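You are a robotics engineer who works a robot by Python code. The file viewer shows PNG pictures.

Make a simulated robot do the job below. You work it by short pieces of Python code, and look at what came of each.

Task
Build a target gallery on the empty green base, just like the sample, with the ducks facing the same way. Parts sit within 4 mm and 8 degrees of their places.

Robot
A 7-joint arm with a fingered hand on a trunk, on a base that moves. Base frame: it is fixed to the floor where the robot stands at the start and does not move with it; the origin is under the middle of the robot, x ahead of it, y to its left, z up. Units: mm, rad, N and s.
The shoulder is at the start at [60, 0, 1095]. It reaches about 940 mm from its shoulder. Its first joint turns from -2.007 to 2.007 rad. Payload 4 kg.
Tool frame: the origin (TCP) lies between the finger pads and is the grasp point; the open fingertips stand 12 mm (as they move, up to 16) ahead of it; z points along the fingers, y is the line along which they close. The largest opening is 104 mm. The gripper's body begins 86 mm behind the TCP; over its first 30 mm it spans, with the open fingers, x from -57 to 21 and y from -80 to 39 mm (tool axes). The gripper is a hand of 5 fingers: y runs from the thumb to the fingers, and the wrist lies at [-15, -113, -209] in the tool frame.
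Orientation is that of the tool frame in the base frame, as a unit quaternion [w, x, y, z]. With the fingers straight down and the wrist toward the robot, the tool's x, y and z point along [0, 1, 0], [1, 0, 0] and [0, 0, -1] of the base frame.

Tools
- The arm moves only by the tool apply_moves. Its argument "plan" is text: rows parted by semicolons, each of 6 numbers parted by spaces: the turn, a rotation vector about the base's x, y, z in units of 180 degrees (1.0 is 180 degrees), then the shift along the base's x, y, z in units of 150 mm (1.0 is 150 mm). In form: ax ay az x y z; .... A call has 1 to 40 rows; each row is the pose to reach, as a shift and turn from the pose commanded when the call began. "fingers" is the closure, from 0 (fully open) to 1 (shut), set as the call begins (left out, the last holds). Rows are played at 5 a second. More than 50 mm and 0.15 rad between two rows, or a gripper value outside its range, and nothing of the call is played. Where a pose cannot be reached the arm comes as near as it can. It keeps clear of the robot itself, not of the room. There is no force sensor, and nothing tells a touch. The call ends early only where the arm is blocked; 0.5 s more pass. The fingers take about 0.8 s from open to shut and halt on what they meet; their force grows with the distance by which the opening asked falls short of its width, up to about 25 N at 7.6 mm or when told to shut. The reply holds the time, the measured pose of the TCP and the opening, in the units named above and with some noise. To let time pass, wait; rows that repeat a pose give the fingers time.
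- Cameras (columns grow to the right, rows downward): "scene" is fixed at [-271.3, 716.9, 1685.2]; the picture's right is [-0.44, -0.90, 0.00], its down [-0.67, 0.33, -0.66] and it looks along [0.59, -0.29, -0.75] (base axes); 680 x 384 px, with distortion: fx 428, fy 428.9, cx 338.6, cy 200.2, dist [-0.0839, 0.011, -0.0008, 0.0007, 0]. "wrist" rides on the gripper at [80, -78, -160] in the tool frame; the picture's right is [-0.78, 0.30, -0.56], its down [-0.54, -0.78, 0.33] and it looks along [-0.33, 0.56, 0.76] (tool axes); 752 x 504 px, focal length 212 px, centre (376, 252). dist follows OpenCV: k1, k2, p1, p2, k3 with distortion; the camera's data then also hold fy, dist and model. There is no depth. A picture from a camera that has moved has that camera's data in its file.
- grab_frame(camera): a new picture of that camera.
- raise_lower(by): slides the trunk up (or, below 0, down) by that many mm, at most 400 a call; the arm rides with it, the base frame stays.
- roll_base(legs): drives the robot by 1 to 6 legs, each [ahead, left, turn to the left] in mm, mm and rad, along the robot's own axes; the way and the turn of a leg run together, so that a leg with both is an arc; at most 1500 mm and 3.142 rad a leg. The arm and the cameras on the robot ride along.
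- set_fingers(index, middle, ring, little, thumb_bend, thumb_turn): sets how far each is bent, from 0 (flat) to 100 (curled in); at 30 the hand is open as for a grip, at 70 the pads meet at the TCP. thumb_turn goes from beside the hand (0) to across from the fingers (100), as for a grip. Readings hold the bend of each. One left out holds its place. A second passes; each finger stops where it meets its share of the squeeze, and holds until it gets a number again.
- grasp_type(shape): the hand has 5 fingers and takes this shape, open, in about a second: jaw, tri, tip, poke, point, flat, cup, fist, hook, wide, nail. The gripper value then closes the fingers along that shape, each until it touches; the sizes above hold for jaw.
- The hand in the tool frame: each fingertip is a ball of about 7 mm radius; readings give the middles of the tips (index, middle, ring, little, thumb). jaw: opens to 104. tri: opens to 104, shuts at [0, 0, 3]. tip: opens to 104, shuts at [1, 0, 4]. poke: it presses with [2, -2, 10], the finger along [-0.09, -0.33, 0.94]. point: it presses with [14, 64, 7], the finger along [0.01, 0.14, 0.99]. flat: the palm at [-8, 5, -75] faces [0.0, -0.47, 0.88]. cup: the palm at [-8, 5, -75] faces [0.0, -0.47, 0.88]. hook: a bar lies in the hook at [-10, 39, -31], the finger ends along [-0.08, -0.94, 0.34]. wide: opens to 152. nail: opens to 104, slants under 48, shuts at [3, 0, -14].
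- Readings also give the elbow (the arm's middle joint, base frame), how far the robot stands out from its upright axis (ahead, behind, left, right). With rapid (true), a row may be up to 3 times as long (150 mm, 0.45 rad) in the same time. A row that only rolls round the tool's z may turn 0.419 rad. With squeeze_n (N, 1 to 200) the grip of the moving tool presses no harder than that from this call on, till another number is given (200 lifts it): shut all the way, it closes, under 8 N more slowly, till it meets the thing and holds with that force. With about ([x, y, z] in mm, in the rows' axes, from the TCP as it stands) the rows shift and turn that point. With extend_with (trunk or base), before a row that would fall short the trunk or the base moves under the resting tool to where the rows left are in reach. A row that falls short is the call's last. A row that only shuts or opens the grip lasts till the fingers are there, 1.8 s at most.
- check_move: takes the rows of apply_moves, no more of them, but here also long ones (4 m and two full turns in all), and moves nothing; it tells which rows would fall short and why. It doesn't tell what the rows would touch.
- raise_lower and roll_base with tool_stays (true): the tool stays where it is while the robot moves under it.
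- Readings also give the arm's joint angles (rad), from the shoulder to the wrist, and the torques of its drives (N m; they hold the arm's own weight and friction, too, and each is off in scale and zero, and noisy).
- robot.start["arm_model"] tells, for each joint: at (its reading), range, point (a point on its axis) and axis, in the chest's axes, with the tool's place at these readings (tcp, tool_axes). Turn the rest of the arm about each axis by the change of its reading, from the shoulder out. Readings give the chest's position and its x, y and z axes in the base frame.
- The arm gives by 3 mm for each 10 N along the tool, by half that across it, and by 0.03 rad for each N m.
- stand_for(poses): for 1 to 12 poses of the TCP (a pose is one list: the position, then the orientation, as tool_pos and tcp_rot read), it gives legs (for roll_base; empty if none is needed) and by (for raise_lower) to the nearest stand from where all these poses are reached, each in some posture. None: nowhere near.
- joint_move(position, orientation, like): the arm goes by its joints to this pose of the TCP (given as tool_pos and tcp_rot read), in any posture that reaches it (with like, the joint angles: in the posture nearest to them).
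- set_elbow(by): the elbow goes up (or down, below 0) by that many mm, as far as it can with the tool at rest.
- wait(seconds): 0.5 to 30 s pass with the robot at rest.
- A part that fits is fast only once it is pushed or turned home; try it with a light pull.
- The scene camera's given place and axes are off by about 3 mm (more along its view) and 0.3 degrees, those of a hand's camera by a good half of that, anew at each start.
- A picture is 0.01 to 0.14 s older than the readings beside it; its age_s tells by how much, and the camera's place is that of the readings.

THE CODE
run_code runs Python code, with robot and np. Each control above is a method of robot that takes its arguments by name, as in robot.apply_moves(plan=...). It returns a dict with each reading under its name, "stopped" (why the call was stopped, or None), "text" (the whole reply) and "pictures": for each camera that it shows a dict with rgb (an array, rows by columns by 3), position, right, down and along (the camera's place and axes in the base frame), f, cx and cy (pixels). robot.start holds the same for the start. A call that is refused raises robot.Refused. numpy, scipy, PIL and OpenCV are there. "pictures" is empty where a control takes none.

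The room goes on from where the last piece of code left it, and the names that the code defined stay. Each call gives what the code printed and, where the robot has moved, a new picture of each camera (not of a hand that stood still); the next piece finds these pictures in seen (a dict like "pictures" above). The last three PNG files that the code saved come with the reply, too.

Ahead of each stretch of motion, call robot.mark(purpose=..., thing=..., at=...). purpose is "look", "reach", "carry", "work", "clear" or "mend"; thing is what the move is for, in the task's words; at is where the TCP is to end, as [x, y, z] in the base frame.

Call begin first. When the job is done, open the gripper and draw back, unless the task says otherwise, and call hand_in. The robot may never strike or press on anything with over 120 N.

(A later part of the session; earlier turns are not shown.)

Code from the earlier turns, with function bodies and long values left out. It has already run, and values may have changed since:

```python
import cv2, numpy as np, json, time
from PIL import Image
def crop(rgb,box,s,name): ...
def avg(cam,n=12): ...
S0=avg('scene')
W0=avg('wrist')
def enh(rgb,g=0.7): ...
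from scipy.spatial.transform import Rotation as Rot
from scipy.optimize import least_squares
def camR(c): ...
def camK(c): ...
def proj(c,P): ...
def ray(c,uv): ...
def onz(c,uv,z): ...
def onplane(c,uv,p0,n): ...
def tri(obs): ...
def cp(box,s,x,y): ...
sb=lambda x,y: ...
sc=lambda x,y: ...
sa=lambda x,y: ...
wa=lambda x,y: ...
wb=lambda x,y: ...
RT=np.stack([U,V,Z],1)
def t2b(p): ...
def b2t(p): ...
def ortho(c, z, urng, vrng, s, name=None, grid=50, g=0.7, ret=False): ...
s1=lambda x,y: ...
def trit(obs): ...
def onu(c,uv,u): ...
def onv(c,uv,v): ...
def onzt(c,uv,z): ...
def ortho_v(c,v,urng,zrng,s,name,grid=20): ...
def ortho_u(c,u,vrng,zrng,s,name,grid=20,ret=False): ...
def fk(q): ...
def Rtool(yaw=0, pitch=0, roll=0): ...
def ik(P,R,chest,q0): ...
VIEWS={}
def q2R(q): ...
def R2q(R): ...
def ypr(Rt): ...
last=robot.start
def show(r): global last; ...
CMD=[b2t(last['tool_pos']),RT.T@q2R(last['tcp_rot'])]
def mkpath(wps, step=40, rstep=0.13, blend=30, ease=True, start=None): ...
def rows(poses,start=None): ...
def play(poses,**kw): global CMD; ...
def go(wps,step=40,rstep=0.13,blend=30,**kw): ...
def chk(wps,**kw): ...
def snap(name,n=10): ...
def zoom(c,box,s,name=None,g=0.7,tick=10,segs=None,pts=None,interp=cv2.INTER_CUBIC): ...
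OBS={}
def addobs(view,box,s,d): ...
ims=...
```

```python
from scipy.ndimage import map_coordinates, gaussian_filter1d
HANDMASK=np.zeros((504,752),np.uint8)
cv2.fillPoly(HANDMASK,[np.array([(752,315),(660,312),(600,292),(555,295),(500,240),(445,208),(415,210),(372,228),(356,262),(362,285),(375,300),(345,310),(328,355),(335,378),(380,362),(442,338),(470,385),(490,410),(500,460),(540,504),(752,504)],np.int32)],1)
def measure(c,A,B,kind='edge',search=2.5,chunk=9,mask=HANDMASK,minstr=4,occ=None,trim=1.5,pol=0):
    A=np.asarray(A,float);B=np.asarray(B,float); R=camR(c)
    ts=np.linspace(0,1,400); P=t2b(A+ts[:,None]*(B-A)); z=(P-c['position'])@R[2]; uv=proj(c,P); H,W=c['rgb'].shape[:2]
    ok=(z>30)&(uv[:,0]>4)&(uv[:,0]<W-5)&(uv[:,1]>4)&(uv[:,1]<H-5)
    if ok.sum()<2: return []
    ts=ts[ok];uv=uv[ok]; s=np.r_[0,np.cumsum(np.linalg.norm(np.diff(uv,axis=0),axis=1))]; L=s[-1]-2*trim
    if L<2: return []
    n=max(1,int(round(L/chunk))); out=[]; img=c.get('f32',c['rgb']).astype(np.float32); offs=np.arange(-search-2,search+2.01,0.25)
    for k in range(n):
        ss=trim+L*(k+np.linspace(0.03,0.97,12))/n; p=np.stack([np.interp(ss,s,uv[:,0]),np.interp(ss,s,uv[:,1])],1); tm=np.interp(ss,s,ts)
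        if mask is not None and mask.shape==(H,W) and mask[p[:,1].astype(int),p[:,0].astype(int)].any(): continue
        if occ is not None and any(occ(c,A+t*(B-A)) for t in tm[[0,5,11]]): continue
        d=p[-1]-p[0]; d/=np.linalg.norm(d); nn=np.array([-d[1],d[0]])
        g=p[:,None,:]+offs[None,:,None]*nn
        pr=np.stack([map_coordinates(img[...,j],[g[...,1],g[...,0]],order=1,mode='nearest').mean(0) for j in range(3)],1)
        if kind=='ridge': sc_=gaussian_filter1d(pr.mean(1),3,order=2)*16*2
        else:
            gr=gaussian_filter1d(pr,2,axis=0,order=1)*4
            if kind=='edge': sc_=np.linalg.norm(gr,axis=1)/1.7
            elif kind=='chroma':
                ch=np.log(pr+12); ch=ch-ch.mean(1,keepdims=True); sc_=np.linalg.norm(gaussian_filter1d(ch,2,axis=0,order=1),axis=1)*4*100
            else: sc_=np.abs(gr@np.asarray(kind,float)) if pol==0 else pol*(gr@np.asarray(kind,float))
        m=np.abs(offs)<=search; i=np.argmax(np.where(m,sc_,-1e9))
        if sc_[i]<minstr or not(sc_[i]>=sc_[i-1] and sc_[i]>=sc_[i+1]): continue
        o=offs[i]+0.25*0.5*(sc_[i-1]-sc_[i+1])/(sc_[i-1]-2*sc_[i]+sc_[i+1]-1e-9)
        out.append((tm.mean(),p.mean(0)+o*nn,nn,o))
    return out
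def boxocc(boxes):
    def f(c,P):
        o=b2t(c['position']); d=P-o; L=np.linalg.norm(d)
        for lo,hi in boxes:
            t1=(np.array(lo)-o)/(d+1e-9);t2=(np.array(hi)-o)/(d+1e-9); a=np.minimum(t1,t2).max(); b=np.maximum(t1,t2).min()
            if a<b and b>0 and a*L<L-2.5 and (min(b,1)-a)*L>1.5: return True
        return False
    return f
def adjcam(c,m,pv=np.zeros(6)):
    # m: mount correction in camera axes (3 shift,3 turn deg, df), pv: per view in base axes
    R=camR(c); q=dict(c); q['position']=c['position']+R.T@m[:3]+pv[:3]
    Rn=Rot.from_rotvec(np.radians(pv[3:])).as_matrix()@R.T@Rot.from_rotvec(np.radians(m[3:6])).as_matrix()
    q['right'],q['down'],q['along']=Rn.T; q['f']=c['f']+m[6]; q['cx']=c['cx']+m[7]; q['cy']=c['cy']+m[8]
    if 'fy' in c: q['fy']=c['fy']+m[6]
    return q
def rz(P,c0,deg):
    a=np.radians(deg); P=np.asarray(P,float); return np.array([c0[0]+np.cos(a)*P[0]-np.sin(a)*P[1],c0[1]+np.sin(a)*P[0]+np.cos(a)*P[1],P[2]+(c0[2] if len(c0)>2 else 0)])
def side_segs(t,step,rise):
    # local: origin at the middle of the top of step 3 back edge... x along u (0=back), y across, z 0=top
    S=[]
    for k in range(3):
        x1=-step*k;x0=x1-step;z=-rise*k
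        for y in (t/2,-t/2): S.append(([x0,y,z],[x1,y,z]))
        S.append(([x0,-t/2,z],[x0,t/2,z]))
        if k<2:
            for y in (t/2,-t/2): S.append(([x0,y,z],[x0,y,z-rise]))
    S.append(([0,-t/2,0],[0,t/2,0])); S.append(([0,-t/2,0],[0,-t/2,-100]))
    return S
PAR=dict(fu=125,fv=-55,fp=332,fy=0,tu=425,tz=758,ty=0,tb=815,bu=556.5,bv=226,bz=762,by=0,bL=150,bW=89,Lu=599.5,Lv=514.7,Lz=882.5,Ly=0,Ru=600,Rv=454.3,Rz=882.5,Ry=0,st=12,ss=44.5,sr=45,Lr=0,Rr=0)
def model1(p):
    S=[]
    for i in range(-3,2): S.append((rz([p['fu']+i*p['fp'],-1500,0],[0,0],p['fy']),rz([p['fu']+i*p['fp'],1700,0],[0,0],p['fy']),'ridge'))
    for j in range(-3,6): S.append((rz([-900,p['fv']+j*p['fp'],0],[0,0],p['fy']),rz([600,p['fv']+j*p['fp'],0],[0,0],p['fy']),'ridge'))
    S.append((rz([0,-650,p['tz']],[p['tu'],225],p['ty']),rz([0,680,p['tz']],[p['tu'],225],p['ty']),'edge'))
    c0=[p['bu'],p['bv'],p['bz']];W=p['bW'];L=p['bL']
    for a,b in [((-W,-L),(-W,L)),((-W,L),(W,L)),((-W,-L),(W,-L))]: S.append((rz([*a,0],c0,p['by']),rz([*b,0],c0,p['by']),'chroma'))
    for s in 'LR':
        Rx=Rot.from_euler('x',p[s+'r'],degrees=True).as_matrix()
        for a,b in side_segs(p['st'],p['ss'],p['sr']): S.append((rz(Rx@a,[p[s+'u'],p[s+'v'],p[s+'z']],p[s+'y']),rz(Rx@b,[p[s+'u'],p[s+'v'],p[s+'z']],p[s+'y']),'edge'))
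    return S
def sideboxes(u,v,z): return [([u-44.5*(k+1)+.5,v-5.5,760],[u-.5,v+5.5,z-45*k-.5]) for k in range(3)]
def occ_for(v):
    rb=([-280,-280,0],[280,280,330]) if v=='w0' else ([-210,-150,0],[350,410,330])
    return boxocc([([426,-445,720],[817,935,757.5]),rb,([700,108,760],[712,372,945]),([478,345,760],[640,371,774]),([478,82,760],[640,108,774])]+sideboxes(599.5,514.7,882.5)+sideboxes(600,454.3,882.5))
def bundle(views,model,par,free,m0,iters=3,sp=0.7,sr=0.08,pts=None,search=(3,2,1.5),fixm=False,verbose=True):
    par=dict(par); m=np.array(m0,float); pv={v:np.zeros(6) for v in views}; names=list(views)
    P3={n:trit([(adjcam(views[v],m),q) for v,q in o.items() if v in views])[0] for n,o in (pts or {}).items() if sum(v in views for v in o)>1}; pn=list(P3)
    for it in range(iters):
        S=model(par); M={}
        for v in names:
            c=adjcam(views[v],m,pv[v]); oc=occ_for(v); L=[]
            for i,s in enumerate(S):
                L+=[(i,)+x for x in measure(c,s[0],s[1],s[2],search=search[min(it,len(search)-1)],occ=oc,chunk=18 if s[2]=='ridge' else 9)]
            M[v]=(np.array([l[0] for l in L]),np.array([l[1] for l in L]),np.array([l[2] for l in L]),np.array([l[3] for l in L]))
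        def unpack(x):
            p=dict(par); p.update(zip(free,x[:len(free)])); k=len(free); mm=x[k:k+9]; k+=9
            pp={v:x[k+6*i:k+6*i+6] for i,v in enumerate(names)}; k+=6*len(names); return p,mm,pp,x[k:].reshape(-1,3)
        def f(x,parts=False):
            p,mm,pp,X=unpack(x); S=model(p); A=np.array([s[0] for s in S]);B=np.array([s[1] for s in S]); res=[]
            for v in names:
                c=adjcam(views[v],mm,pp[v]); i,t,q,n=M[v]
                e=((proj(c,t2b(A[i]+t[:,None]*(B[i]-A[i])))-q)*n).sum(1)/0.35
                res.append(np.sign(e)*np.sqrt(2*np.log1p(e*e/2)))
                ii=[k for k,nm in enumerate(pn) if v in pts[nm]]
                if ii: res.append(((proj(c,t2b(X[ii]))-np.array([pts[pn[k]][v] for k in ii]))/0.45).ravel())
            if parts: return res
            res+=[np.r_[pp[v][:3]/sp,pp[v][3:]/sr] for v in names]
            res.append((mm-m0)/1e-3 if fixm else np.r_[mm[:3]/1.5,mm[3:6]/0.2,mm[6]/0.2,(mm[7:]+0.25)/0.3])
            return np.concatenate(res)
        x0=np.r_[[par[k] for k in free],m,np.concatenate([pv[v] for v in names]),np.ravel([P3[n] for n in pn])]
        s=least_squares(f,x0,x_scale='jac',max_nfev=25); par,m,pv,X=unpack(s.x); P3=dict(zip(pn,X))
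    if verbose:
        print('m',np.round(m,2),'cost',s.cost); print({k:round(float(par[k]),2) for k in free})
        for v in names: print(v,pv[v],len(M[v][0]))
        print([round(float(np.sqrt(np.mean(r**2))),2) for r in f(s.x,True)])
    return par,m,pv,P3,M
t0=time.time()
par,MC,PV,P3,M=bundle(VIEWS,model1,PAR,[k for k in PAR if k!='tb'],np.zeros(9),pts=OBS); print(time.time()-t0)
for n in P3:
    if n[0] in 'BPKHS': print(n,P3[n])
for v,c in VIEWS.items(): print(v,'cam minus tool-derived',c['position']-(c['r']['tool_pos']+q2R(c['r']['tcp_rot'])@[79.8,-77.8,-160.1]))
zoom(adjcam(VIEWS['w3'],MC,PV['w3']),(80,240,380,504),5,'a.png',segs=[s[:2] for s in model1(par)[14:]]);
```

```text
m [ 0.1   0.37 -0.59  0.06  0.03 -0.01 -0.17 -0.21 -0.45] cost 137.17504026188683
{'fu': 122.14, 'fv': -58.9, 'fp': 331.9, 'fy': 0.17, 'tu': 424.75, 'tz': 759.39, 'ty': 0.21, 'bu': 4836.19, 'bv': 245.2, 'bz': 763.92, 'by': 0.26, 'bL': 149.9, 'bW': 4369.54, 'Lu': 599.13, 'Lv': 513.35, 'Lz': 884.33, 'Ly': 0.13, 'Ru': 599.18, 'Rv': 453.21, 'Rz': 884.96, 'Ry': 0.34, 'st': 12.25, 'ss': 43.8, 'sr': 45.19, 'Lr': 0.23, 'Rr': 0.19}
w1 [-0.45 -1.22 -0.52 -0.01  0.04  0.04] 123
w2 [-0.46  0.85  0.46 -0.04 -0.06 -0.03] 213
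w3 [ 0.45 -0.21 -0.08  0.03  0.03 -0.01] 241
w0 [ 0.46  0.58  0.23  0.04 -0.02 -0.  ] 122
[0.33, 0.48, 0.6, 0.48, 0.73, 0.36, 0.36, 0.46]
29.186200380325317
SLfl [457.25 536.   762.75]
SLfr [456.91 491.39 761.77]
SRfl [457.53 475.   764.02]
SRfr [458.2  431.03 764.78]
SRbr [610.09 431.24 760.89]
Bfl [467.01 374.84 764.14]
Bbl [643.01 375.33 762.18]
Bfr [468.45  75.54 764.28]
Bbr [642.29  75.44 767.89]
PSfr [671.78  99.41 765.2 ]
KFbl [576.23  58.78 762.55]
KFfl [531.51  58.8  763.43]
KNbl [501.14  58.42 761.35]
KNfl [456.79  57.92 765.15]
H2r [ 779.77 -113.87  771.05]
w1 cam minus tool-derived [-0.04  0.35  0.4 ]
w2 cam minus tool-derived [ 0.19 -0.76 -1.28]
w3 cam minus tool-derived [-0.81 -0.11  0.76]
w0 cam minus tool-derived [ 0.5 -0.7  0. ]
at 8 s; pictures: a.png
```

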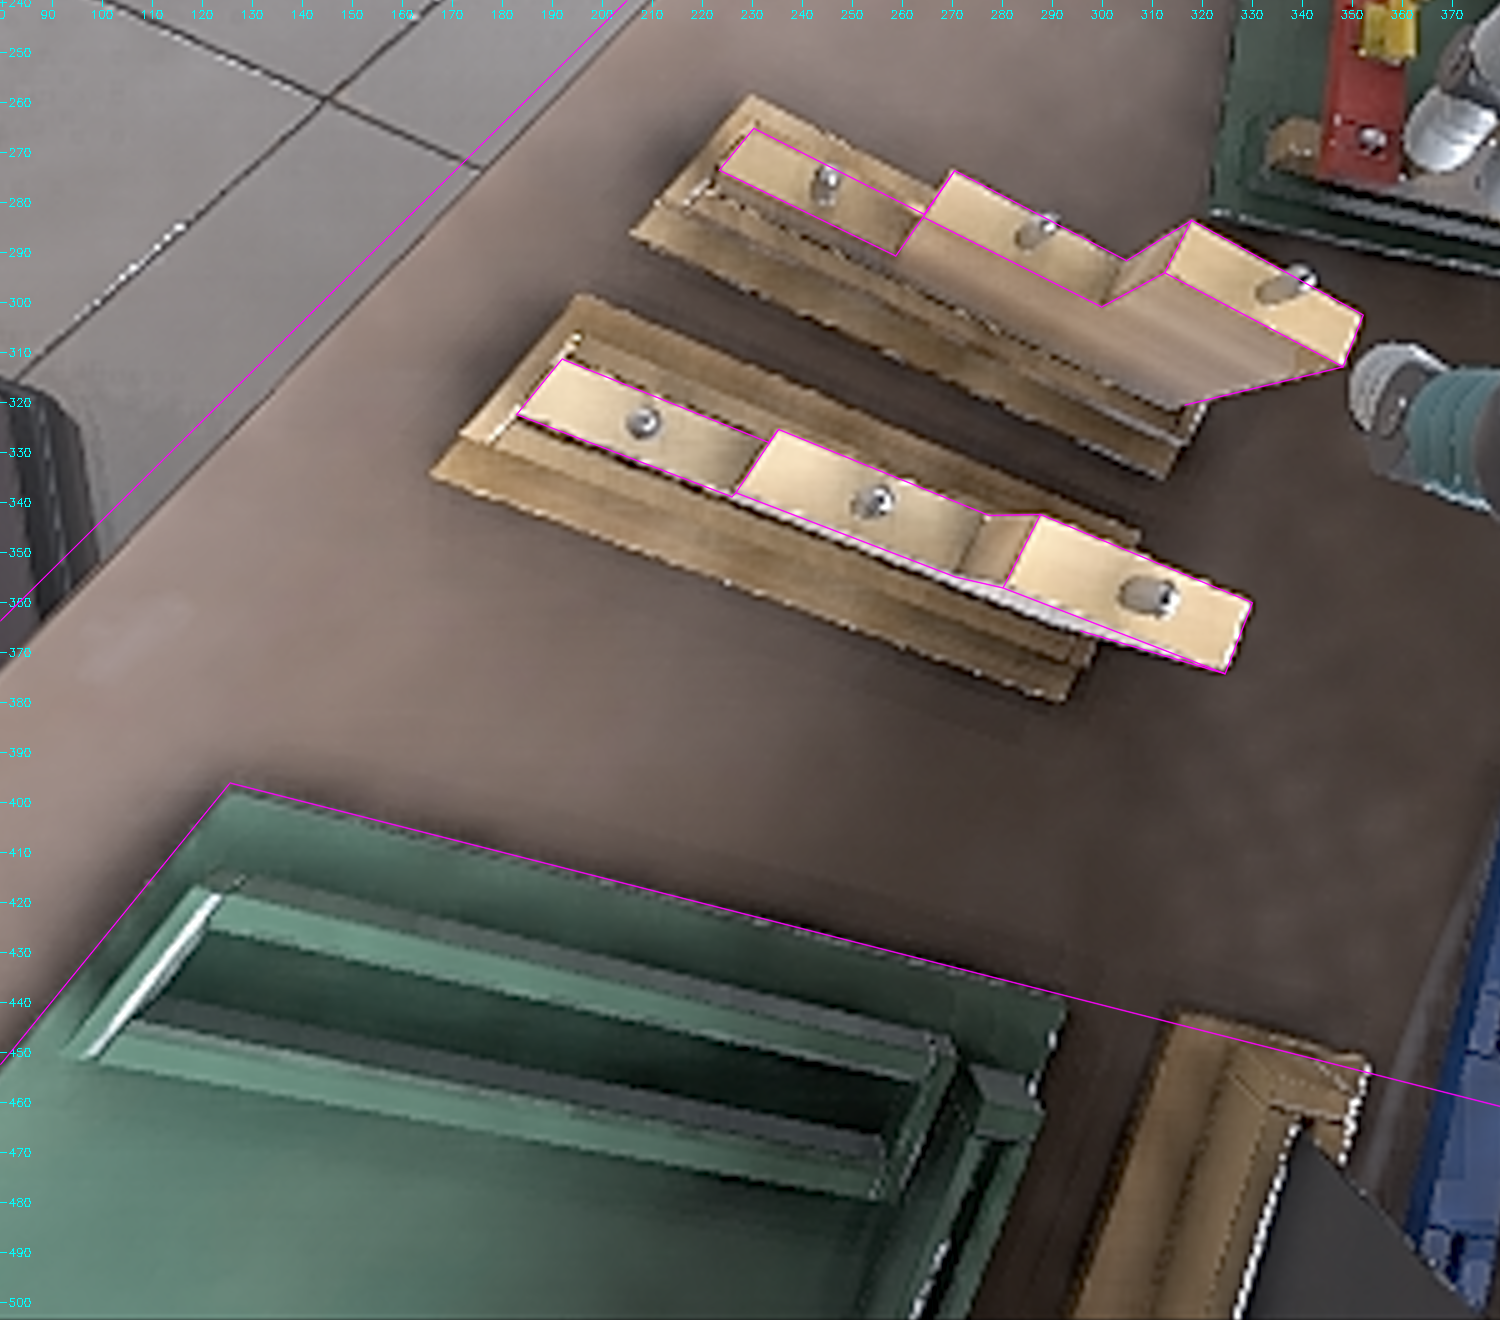

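```python
CT=np.array([79.8,-77.8,-160.1]); CR=np.array([[-0.7758,0.2964,-0.5570],[-0.5350,-0.7769,0.3318],[-0.3344,0.5555,0.7613]]); u_,s_,vt_=np.linalg.svd(CR); CR=u_@vt_
def toolcam(c,w=1.0):
    R=q2R(c['r']['tcp_rot']); q=dict(c); q['position']=w*(np.array(c['r']['tool_pos'])+R@CT)+(1-w)*c['position']
    Rc=CR@R.T; Rc=w*Rc+(1-w)*camR(c); q['right'],q['down'],q['along']=Rc; return q
p0=dict(par); p0.update(bu=555,bv=225.3,bW=88)
fr=[k for k in PAR if k not in('tb','bW')]
TV={v:toolcam(c) for v,c in VIEWS.items()}
par,MC,PV,P3,M=bundle(TV,model1,p0,fr,np.zeros(9),pts=OBS,sp=0.4,sr=0.06,iters=2,search=(2,1.5))
for n in P3:
    if n[0] in 'BPKHS': print(n,P3[n])
CV={v:adjcam(TV[v],MC,PV[v]) for v in TV}
ims=[ortho(CV[v],775,(465,655),(335,385),6,grid=10,g=0.55,ret=True) for v in ('w1','w2','w3')]+[ortho(CV[v],775,(465,655),(70,120),6,grid=10,g=0.55,ret=True) for v in ('w0','w1','w2')]
Image.fromarray(np.hstack(ims)).save('a.png')
```

```text
m [ 0.3   0.48 -0.76 -0.02  0.04  0.06 -0.08 -0.34 -0.41] cost 141.1288090595569
{'fu': 121.33, 'fv': -58.68, 'fp': 332.1, 'fy': 0.07, 'tu': 424.83, 'tz': 758.96, 'ty': 0.11, 'bu': 554.86, 'bv': 225.54, 'bz': 763.91, 'by': 0.14, 'bL': 150.02, 'Lu': 599.86, 'Lv': 513.0, 'Lz': 884.81, 'Ly': 0.14, 'Ru': 599.81, 'Rv': 453.03, 'Rz': 885.2, 'Ry': 0.26, 'st': 12.22, 'ss': 43.8, 'sr': 45.14, 'Lr': 0.35, 'Rr': 0.18}
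w1 [-0.49 -0.47 -0.03  0.02  0.08  0.08] 121
w2 [-0.04  0.44 -0.47  0.   -0.14 -0.08] 208
w3 [ 0.17 -0.13  0.35 -0.    0.05 -0.03] 240
w0 [0.37 0.16 0.19 0.02 0.01 0.03] 122
[0.31, 0.47, 0.6, 0.49, 0.73, 0.37, 0.36, 0.43]
SLfl [457.97 535.93 763.17]
SLfr [457.56 491.38 762.11]
SRfl [458.16 475.   764.33]
SRfr [458.76 431.05 765.01]
SRbr [610.72 431.06 760.74]
Bfl [467.46 374.86 764.26]
Bbl [643.5  375.12 762.1 ]
Bfr [468.3   75.33 764.4 ]
Bbr [642.36  74.97 767.57]
PSfr [671.95  98.85 764.98]
KFbl [576.16  58.43 762.83]
KFfl [531.4   58.47 763.47]
KNbl [501.01  58.24 761.82]
KNfl [456.6   57.72 765.32]
H2r [ 779.74 -114.89  770.8 ]
at 8 s; pictures: a.png
```

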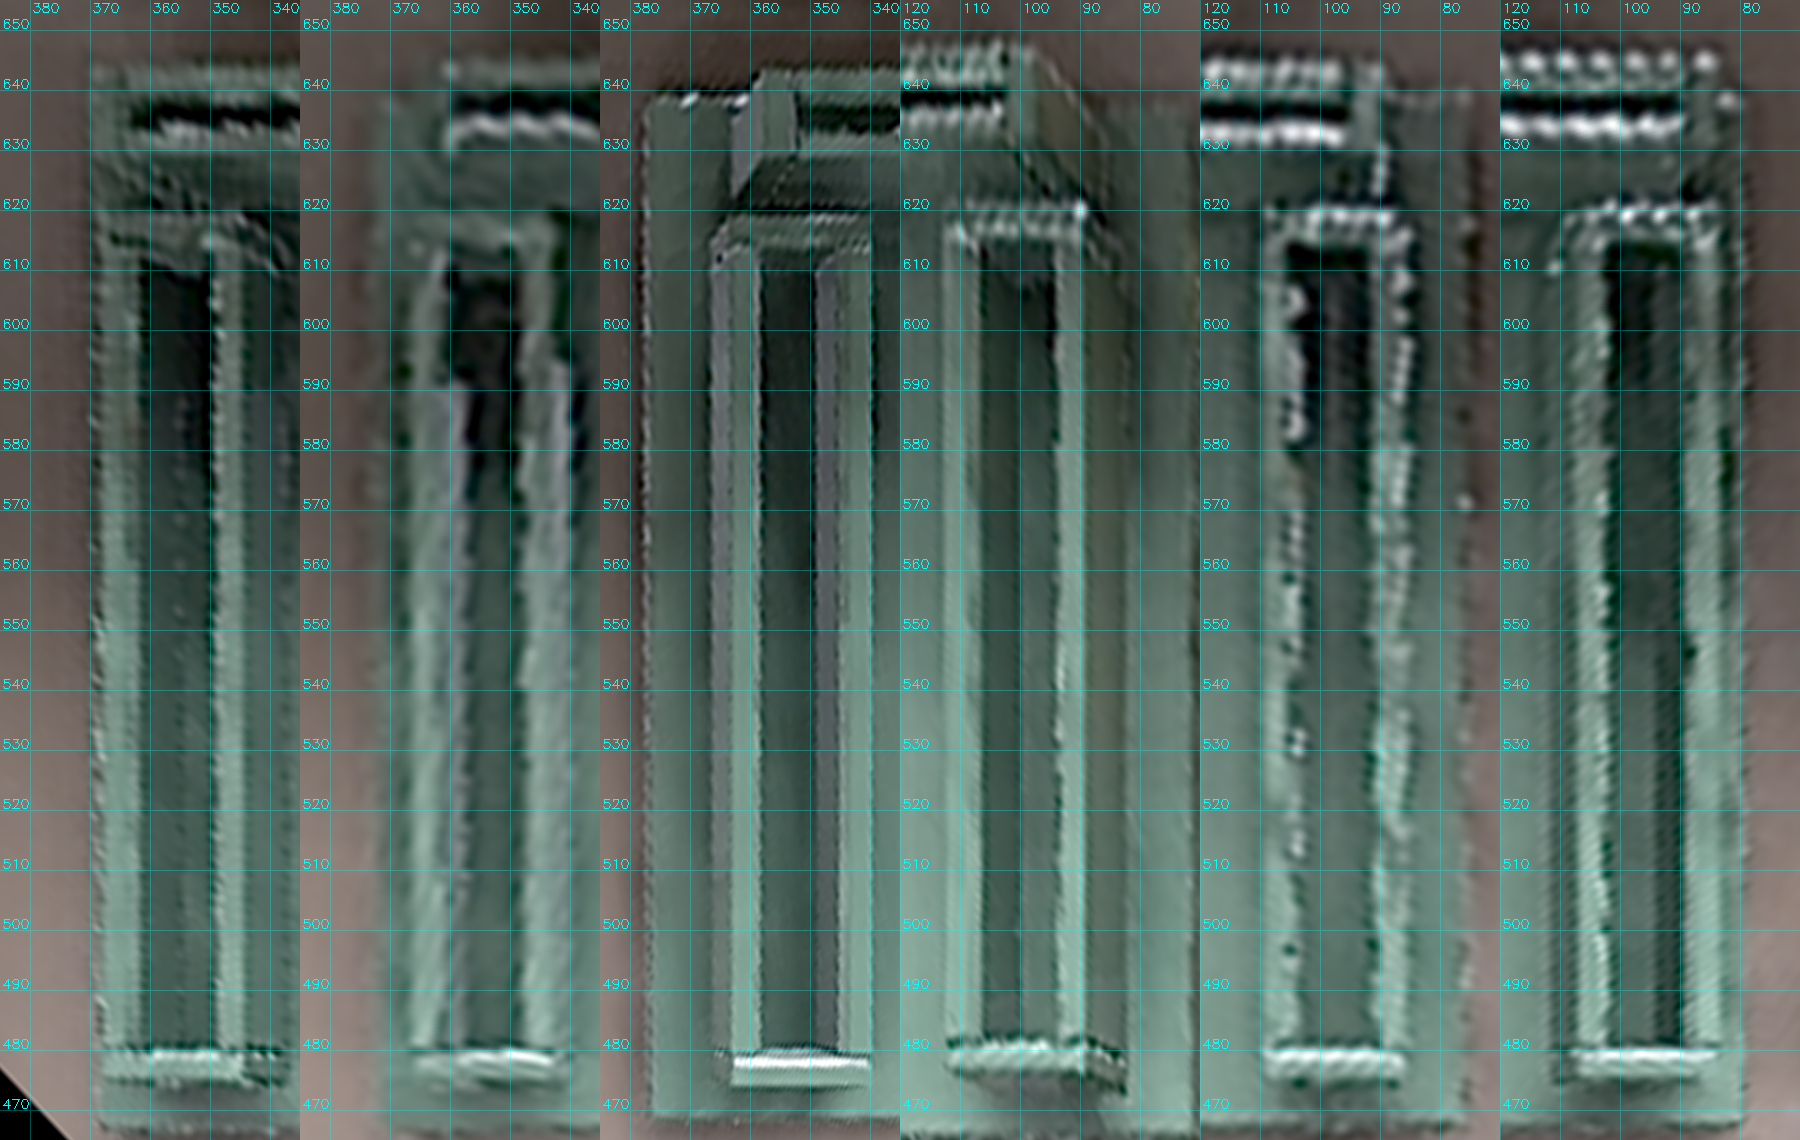

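```python
def meas(r=None):
    r=r or last; return b2t(r['tool_pos']), RT.T@q2R(r['tcp_rot'])
def err(): return meas()[0]-CMD[0]
def cam(name): return adjcam(toolcam(VIEWS[name],0.8),MC)
e=err()
robot.mark(purpose='reach',thing='left stepped side of the gallery',at=t2b([571,513.5,868]).tolist())
r=go([(np.array([571,513.5,905])-e,Rtool(90.2)),(np.array([571,513.5,868])-e,None)],step=22,blend=12); print(r['fingertips'])
c=snap('w4'); zoom(cam('w4'),(150,200,460,470),5,'a.png',segs=[s[:2] for s in model1(par)[18:]]);
```

```text
t 9.2 stop None | tcp(t) [571.6  511.73 869.1 ] ypr [90.22  0.02 -0.11] w 32.4 | q [0.108, 1.244, 1.115, 1.424, -0.733, 0.634, -0.677] elbow [ 459.   97. 1209.]
   err [-0.76 -0.04  2.  ] [0.02 0.11 0.02] rows 5 torq [0.21, -19.83, 6.23, -2.54, 0.2, -0.78, -0.02]
[[9.3, 23.9, 4.3], [-8.4, 23.3, 4.6], [-25.6, -6.2, -56.3], [-36.3, -7.5, -61.8], [-0.9, -25.1, 3.0]]
at 9 s; pictures: scene, wrist, a.png
```

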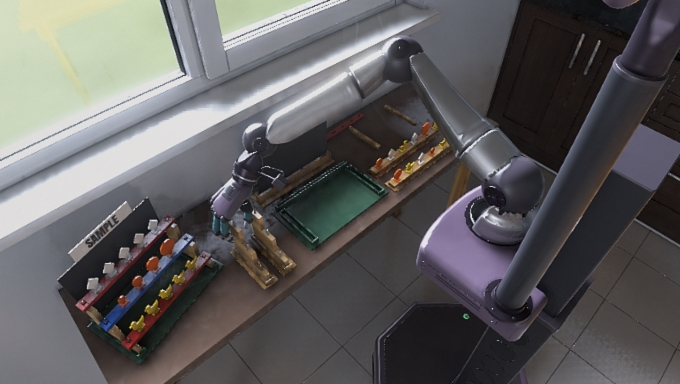

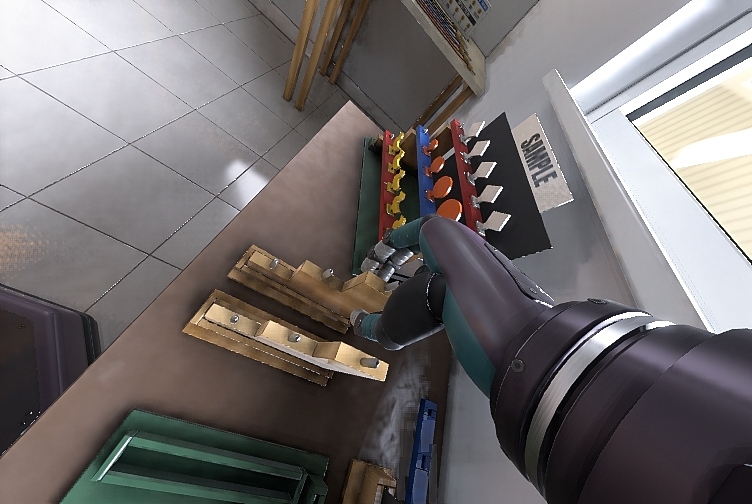

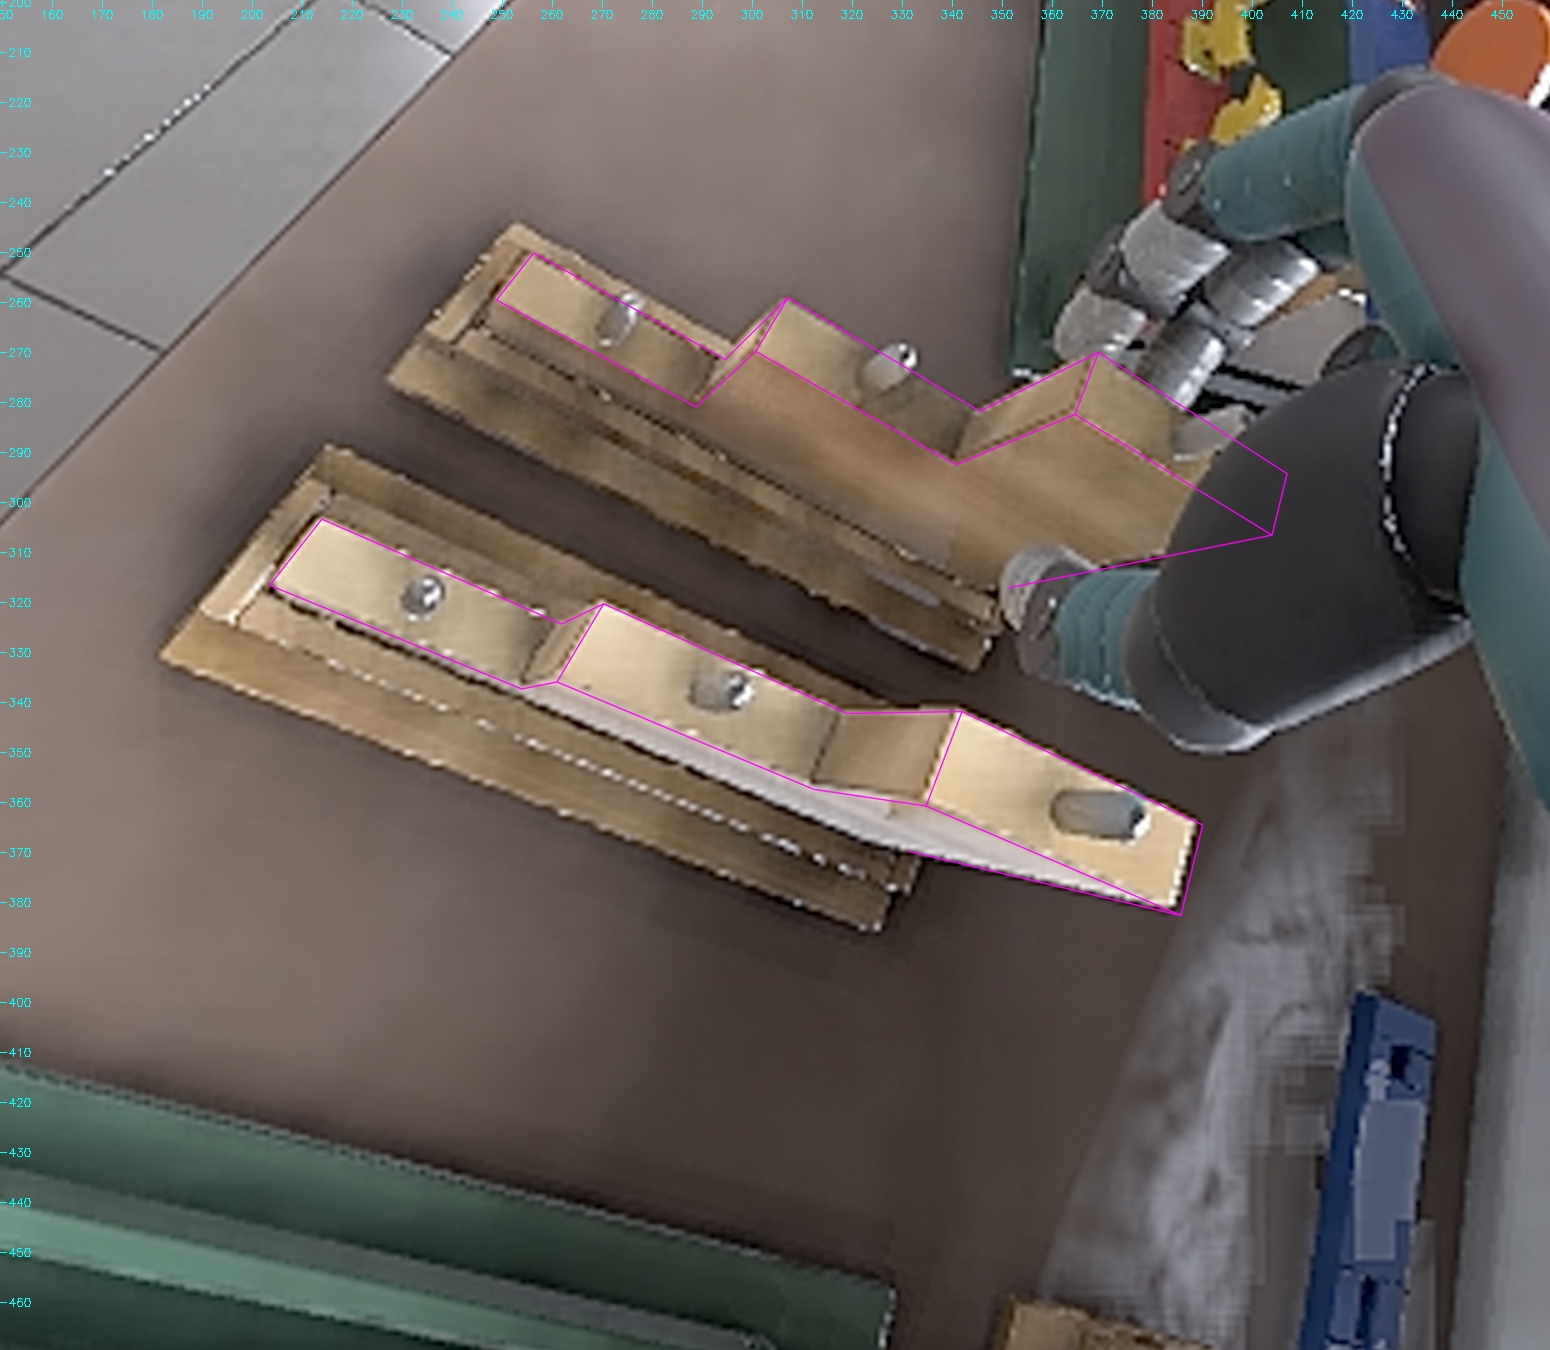

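```python
r=play([(CMD[0]+[0,1.5,0],CMD[1])]*2,fingers=1.0); print(r['fingertips'],r['bend'])
c=snap('w5'); zoom(cam('w5'),(200,220,420,400),6,'a.png',segs=[s[:2] for s in model1(par)[18:]])
robot.mark(purpose='carry',thing='stepped side to the right slot of the green base',at=t2b([583,97.5,869]).tolist())
r=go([(CMD[0]+[0,0,32],None)],step=10); print(r['fingertips'],r['bend'])
c=snap('w6'); p2=dict(par); p2['Lz']+=32; zoom(cam('w6'),(200,220,420,400),6,'b.png',segs=[s[:2] for s in model1(p2)[18:]]);
```

```text
t 10.2 stop None | tcp(t) [572.08 513.67 868.9 ] ypr [90.22  0.11  0.02] w 5.8 | q [0.103, 1.243, 1.114, 1.422, -0.733, 0.63, -0.674] elbow [ 458.   98. 1207.]
   err [-0.28  0.4   1.8 ] [ 0.11 -0.02  0.02] rows 2 torq [0.52, -20.36, 6.29, -2.73, 0.29, -0.52, 0.02]
[[10.0, 10.8, 5.4], [-9.6, 10.6, 4.2], [-25.6, -6.2, -56.3], [-36.3, -7.5, -61.8], [-0.6, -14.5, 3.5]] [66.0, 67.0, 95.0, 96.0, 66.0, 100.0]
t 11.9 stop None | tcp(t) [572.96 513.1  899.3 ] ypr [90.22  0.11  0.02] w 4.0 | q [0.117, 1.203, 1.154, 1.422, -0.723, 0.679, -0.654] elbow [ 454.   95. 1222.]
   err [ 0.59 -0.18  0.2 ] [ 0.11 -0.02  0.02] rows 5 torq [-0.02, -20.86, 7.05, -3.41, 0.43, -0.66, -0.04]
[[8.8, 9.4, 4.8], [-13.8, 8.7, 2.4], [-25.3, -4.8, -65.3], [-36.6, -5.4, -69.4], [-0.8, -12.8, 2.7]] [66.0, 70.0, 100.0, 100.0, 66.0, 100.0]
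at 12 s; pictures: scene, wrist, a.png, b.png
```

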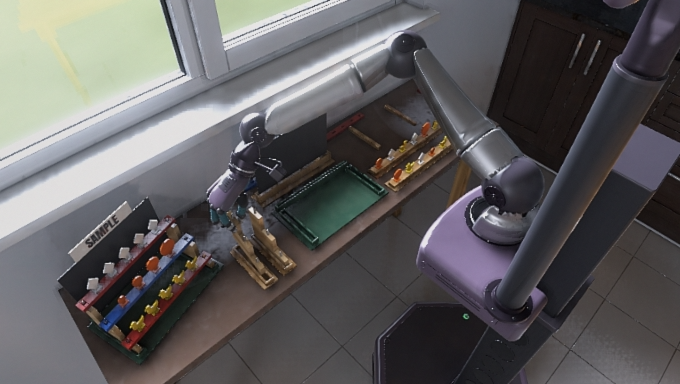

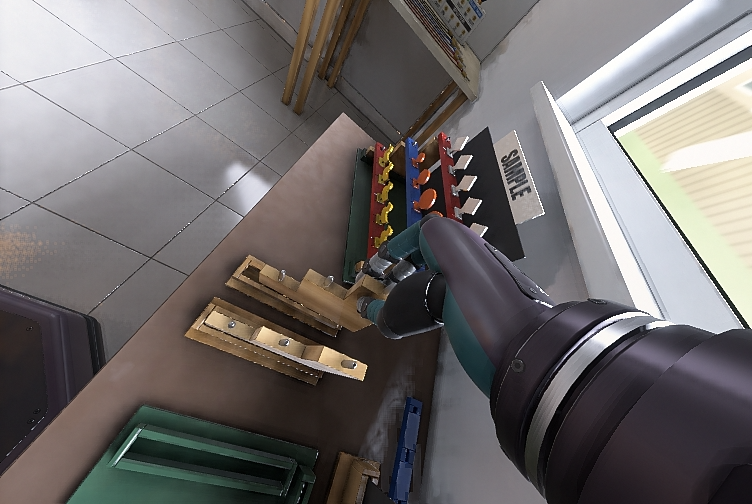

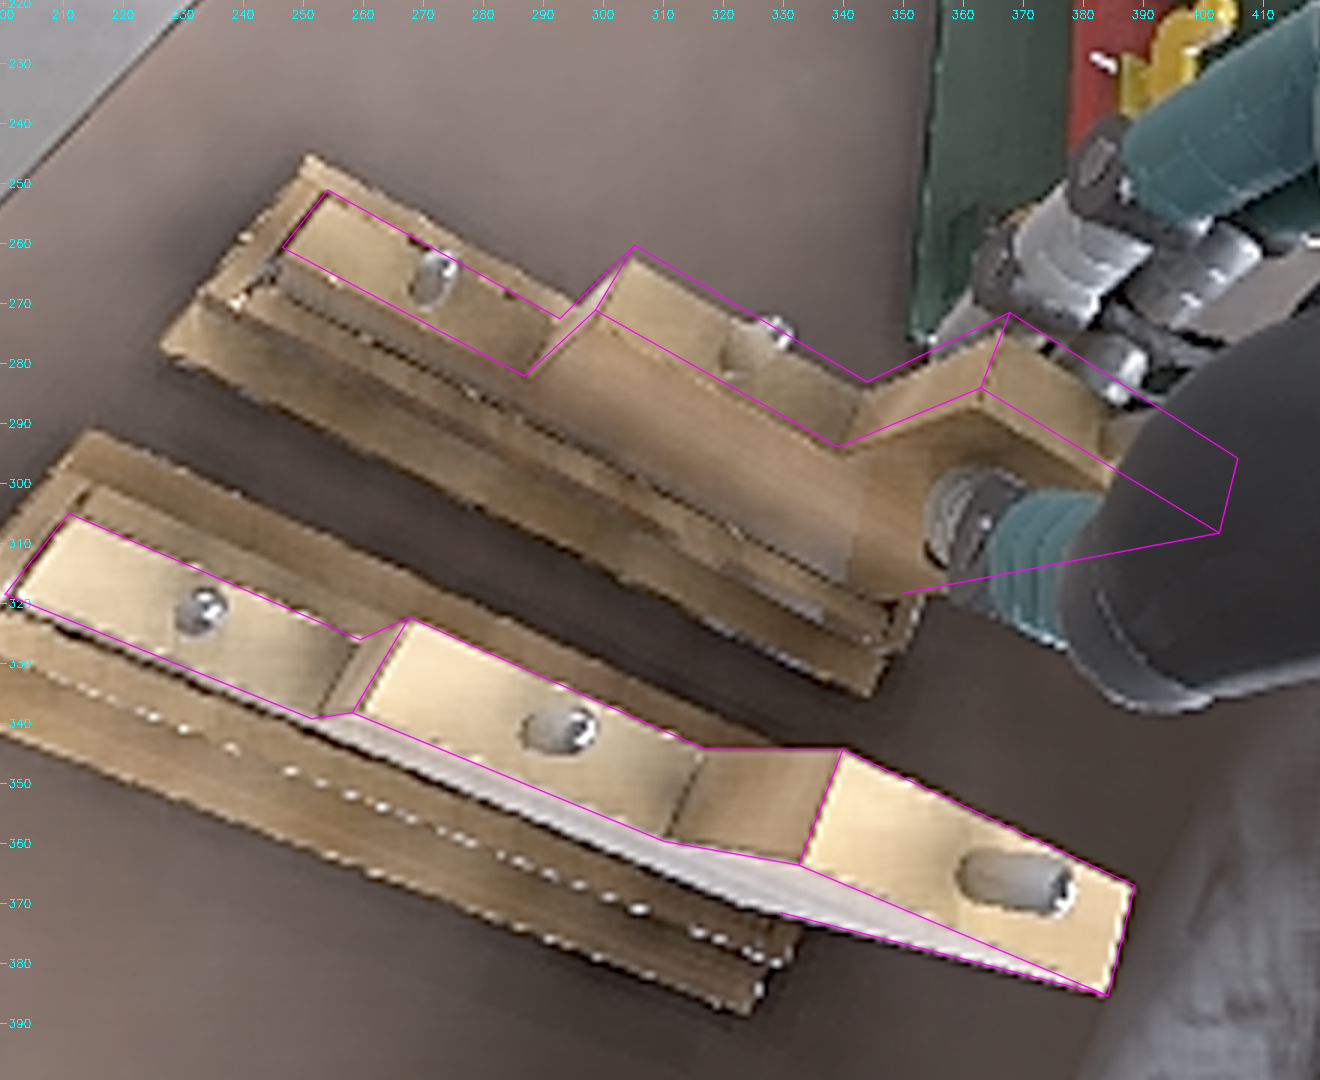

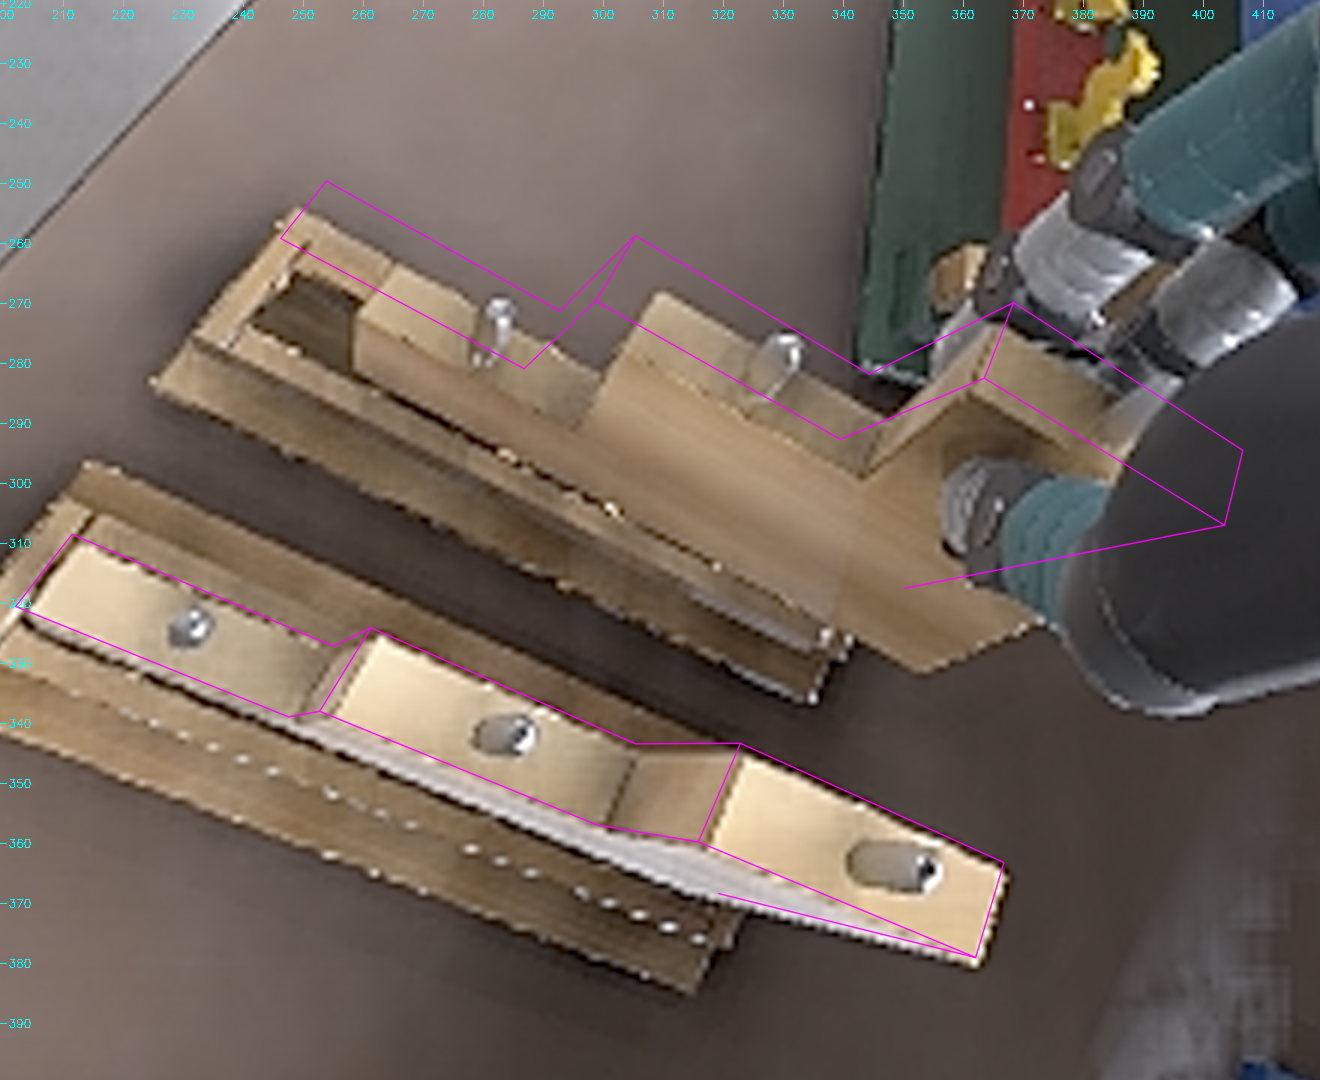

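```python
def pose6(x,c0=np.zeros(3)):
    return Rot.from_rotvec(np.radians(x[3:6])).as_matrix(), np.array(x[:3])
def xf(segs,R,t): return [(R@np.asarray(s[0],float)+t,R@np.asarray(s[1],float)+t)+tuple(s[2:]) for s in segs]
def fitpose(cams,segs,x0,pts=None,search=(2.5,1.5,1.2),prior=None,mask=HANDMASK,chunk=7,occ=None,verbose=True,minstr=4):
    # segs in object axes (a,b[,kind]); x = position, rotation vector (deg) in table axes; pts: list of (cam index, object point, pixel)
    x=np.array(x0,float); x0=x.copy(); prior=np.array(prior if prior is not None else [30,30,30,20,20,20],float)
    A=np.array([s[0] for s in segs],float);B=np.array([s[1] for s in segs],float)
    for it,sr in enumerate(([None] if pts else [])+list(search)):
        R,t=pose6(x); M=[]
        for c in cams:
            L=[]
            if sr:
                for i,s in enumerate(segs): L+=[(i,)+m for m in measure(c,R@A[i]+t,R@B[i]+t,s[2] if len(s)>2 else 'edge',search=sr,chunk=chunk,mask=mask,occ=occ,minstr=minstr)]
            M.append([np.array([l[k] for l in L]) for k in range(4)])
        def f(x):
            R,t=pose6(x); res=[]
            for c,(i,tt,q,n) in zip(cams,M):
                if len(i):
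                    e=((proj(c,t2b((A[i]+tt[:,None]*(B[i]-A[i]))@R.T+t))-q)*n).sum(1)/0.35; res.append(np.sign(e)*np.sqrt(2*np.log1p(e*e/2)))
            for k,P,q in pts or []: res.append((proj(cams[k],t2b(R@np.array(P,float)+t))-q)/0.6)
            res.append((x-x0)/prior); return np.concatenate(res)
        s=least_squares(f,x); x=s.x
    sd=np.sqrt(np.diag(np.linalg.inv(s.jac.T@s.jac)))
    if verbose: print('fit',x,'sd',sd,'n',[len(m[0]) for m in M],'rms',np.sqrt(np.mean(s.fun**2)).round(2))
    return x
SS=43.9
SIDE=side_segs(12.1,SS,45.1)[:-1]+[([0,-6,0],[0,-6,-121]),([0,-6,-121],[-3*SS,-6,-121]),([-3*SS,-6,-90.2],[-3*SS,-6,-121])]
c=cam('w6'); b=lambda x,y:cp((200,220),6,x,y)
pts=[(0,[-3*SS,6,-90.2],b(393,262)),(0,[-3*SS,-6,-90.2],b(357,310)),(0,[-2*SS,6,-45.1],b(660,291)),(0,[-2*SS,-6,-45.1],b(625,345)),(0,[-SS,6,0],b(1003,325)),(0,[-SS,-6,0],b(972,390)),(0,[-SS,-6,-45.1],b(862,474)),(0,[-2*SS,-6,-90.2],b(583,428)),(0,[0,-6,-121],b(925,674))]
x=fitpose([c],SIDE,[600,513,917,0,-10,0],pts=pts,mask=None,search=(1.2,1.0))
R,t=pose6(x); print('front bottom',R@[-3*SS,0,-121]+t,'back bottom',R@[0,0,-121]+t)
zoom(c,(200,220,420,400),6,'a.png',segs=xf(SIDE,R,t)); zoom(avg('scene'),(215,170,310,300),9,'b.png',segs=xf(SIDE,R,t));
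```

```text
fit [600.16 509.85 918.84  -2.24  -9.1   -3.39] sd [0.3  0.31 0.64 0.12 0.17 0.12] n [60] rms 0.83
front bottom [489.33 511.92 778.49] back bottom [619.14 504.57 799.45]
at 12 s; pictures: a.png, b.png
```

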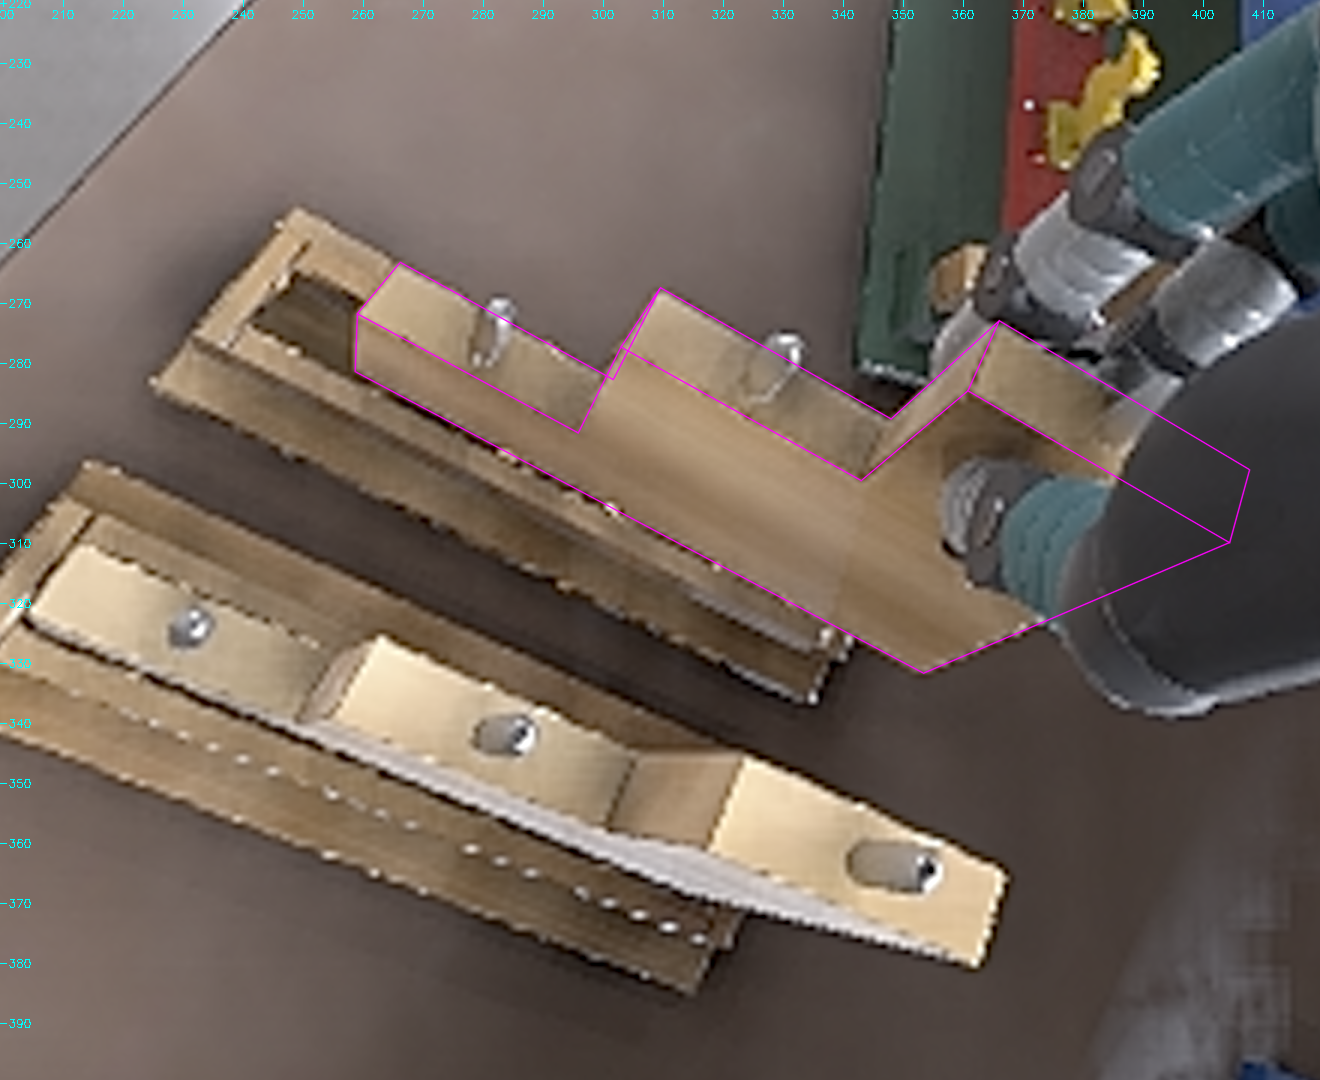

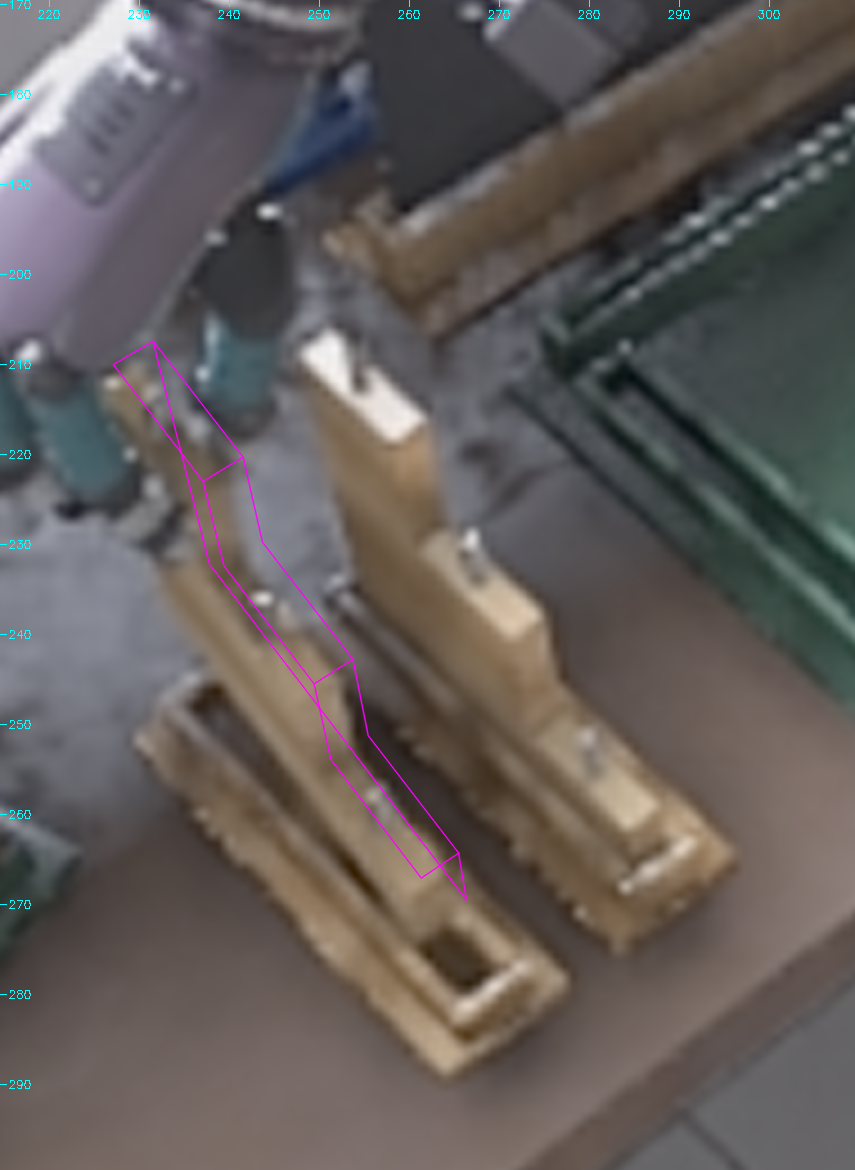

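```python
def camtool(name):
    # hand pose (table axes) that belongs to cam(name)
    c=toolcam(VIEWS[name],0.8); Rb=camR(c).T@CR; return b2t(c['position']-Rb@CT), RT.T@Rb
def inhand(x,name):
    P,Rh=camtool(name); R,t=pose6(x); return Rh.T@R, Rh.T@(t-P)
def handfor(G,t,R=np.eye(3)):
    Rh=R@G[0].T; return np.array(t,float)-Rh@G[1], Rh
def objnow(G,name):
    P,Rh=camtool(name); return np.r_[P+Rh@G[1],np.degrees(Rot.from_matrix(Rh@G[0]).as_rotvec())]
G=inhand(x,'w6'); RB=Rot.from_euler('z',0.15,degrees=True).as_matrix()
p1=handfor(G,[603,510,1040],RB); p2=handfor(G,[611.8,400,1040],RB); p3=handfor(G,[611.8,97.5,975],RB); p4=handfor(G,[611.8,97.5,925],RB)
print(p4[0],ypr(p4[1]))
wps=[(CMD[0]+[0,0,22],None,14),p1,p2,p3,p4+(22,)]
chk(wps)
r=go(wps,step=38); print(r['fingertips'],r['bend'])
snap('w7'); c=cam('w7'); x=objnow(G,'w7'); print(x)
zoom(c,(200,220,420,400),6,'a.png',segs=xf(SIDE,*pose6(x)));
```

```text
[581.59  99.6  909.99] [93.57  2.63 -9.04]
every row is in reach
fingertips at the last pose, as now bent (base frame): [[515.0, 268.0, 908.0], [536.0, 275.0, 906.0], [562.0, 268.0, 971.0], [574.0, 271.0, 974.0], [531.0, 252.0, 907.0]]
t 16.8 stop None | tcp(t) [580.6   99.01 909.4 ] ypr [93.81  2.57 -8.98] w 4.0 | q [0.993, 1.347, 1.353, 1.435, -0.599, 1.34, -1.337] elbow [ 317. -153. 1173.]
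   err [-0.99 -0.59 -0.59] [-0.06 -0.06  0.24] rows 19 torq [0.17, -19.73, 7.0, -1.74, 0.97, 0.0, 0.03]
[[7.7, 9.6, 4.5], [-9.1, 8.2, 2.7], [-25.4, -4.0, -65.8], [-36.6, -5.4, -69.4], [1.2, -12.7, 2.8]] [67.0, 70.0, 100.0, 100.0, 67.0, 100.0]
[610.88  96.87 924.57  -0.07  -0.04   0.35]
at 17 s; pictures: scene, wrist, a.png
```

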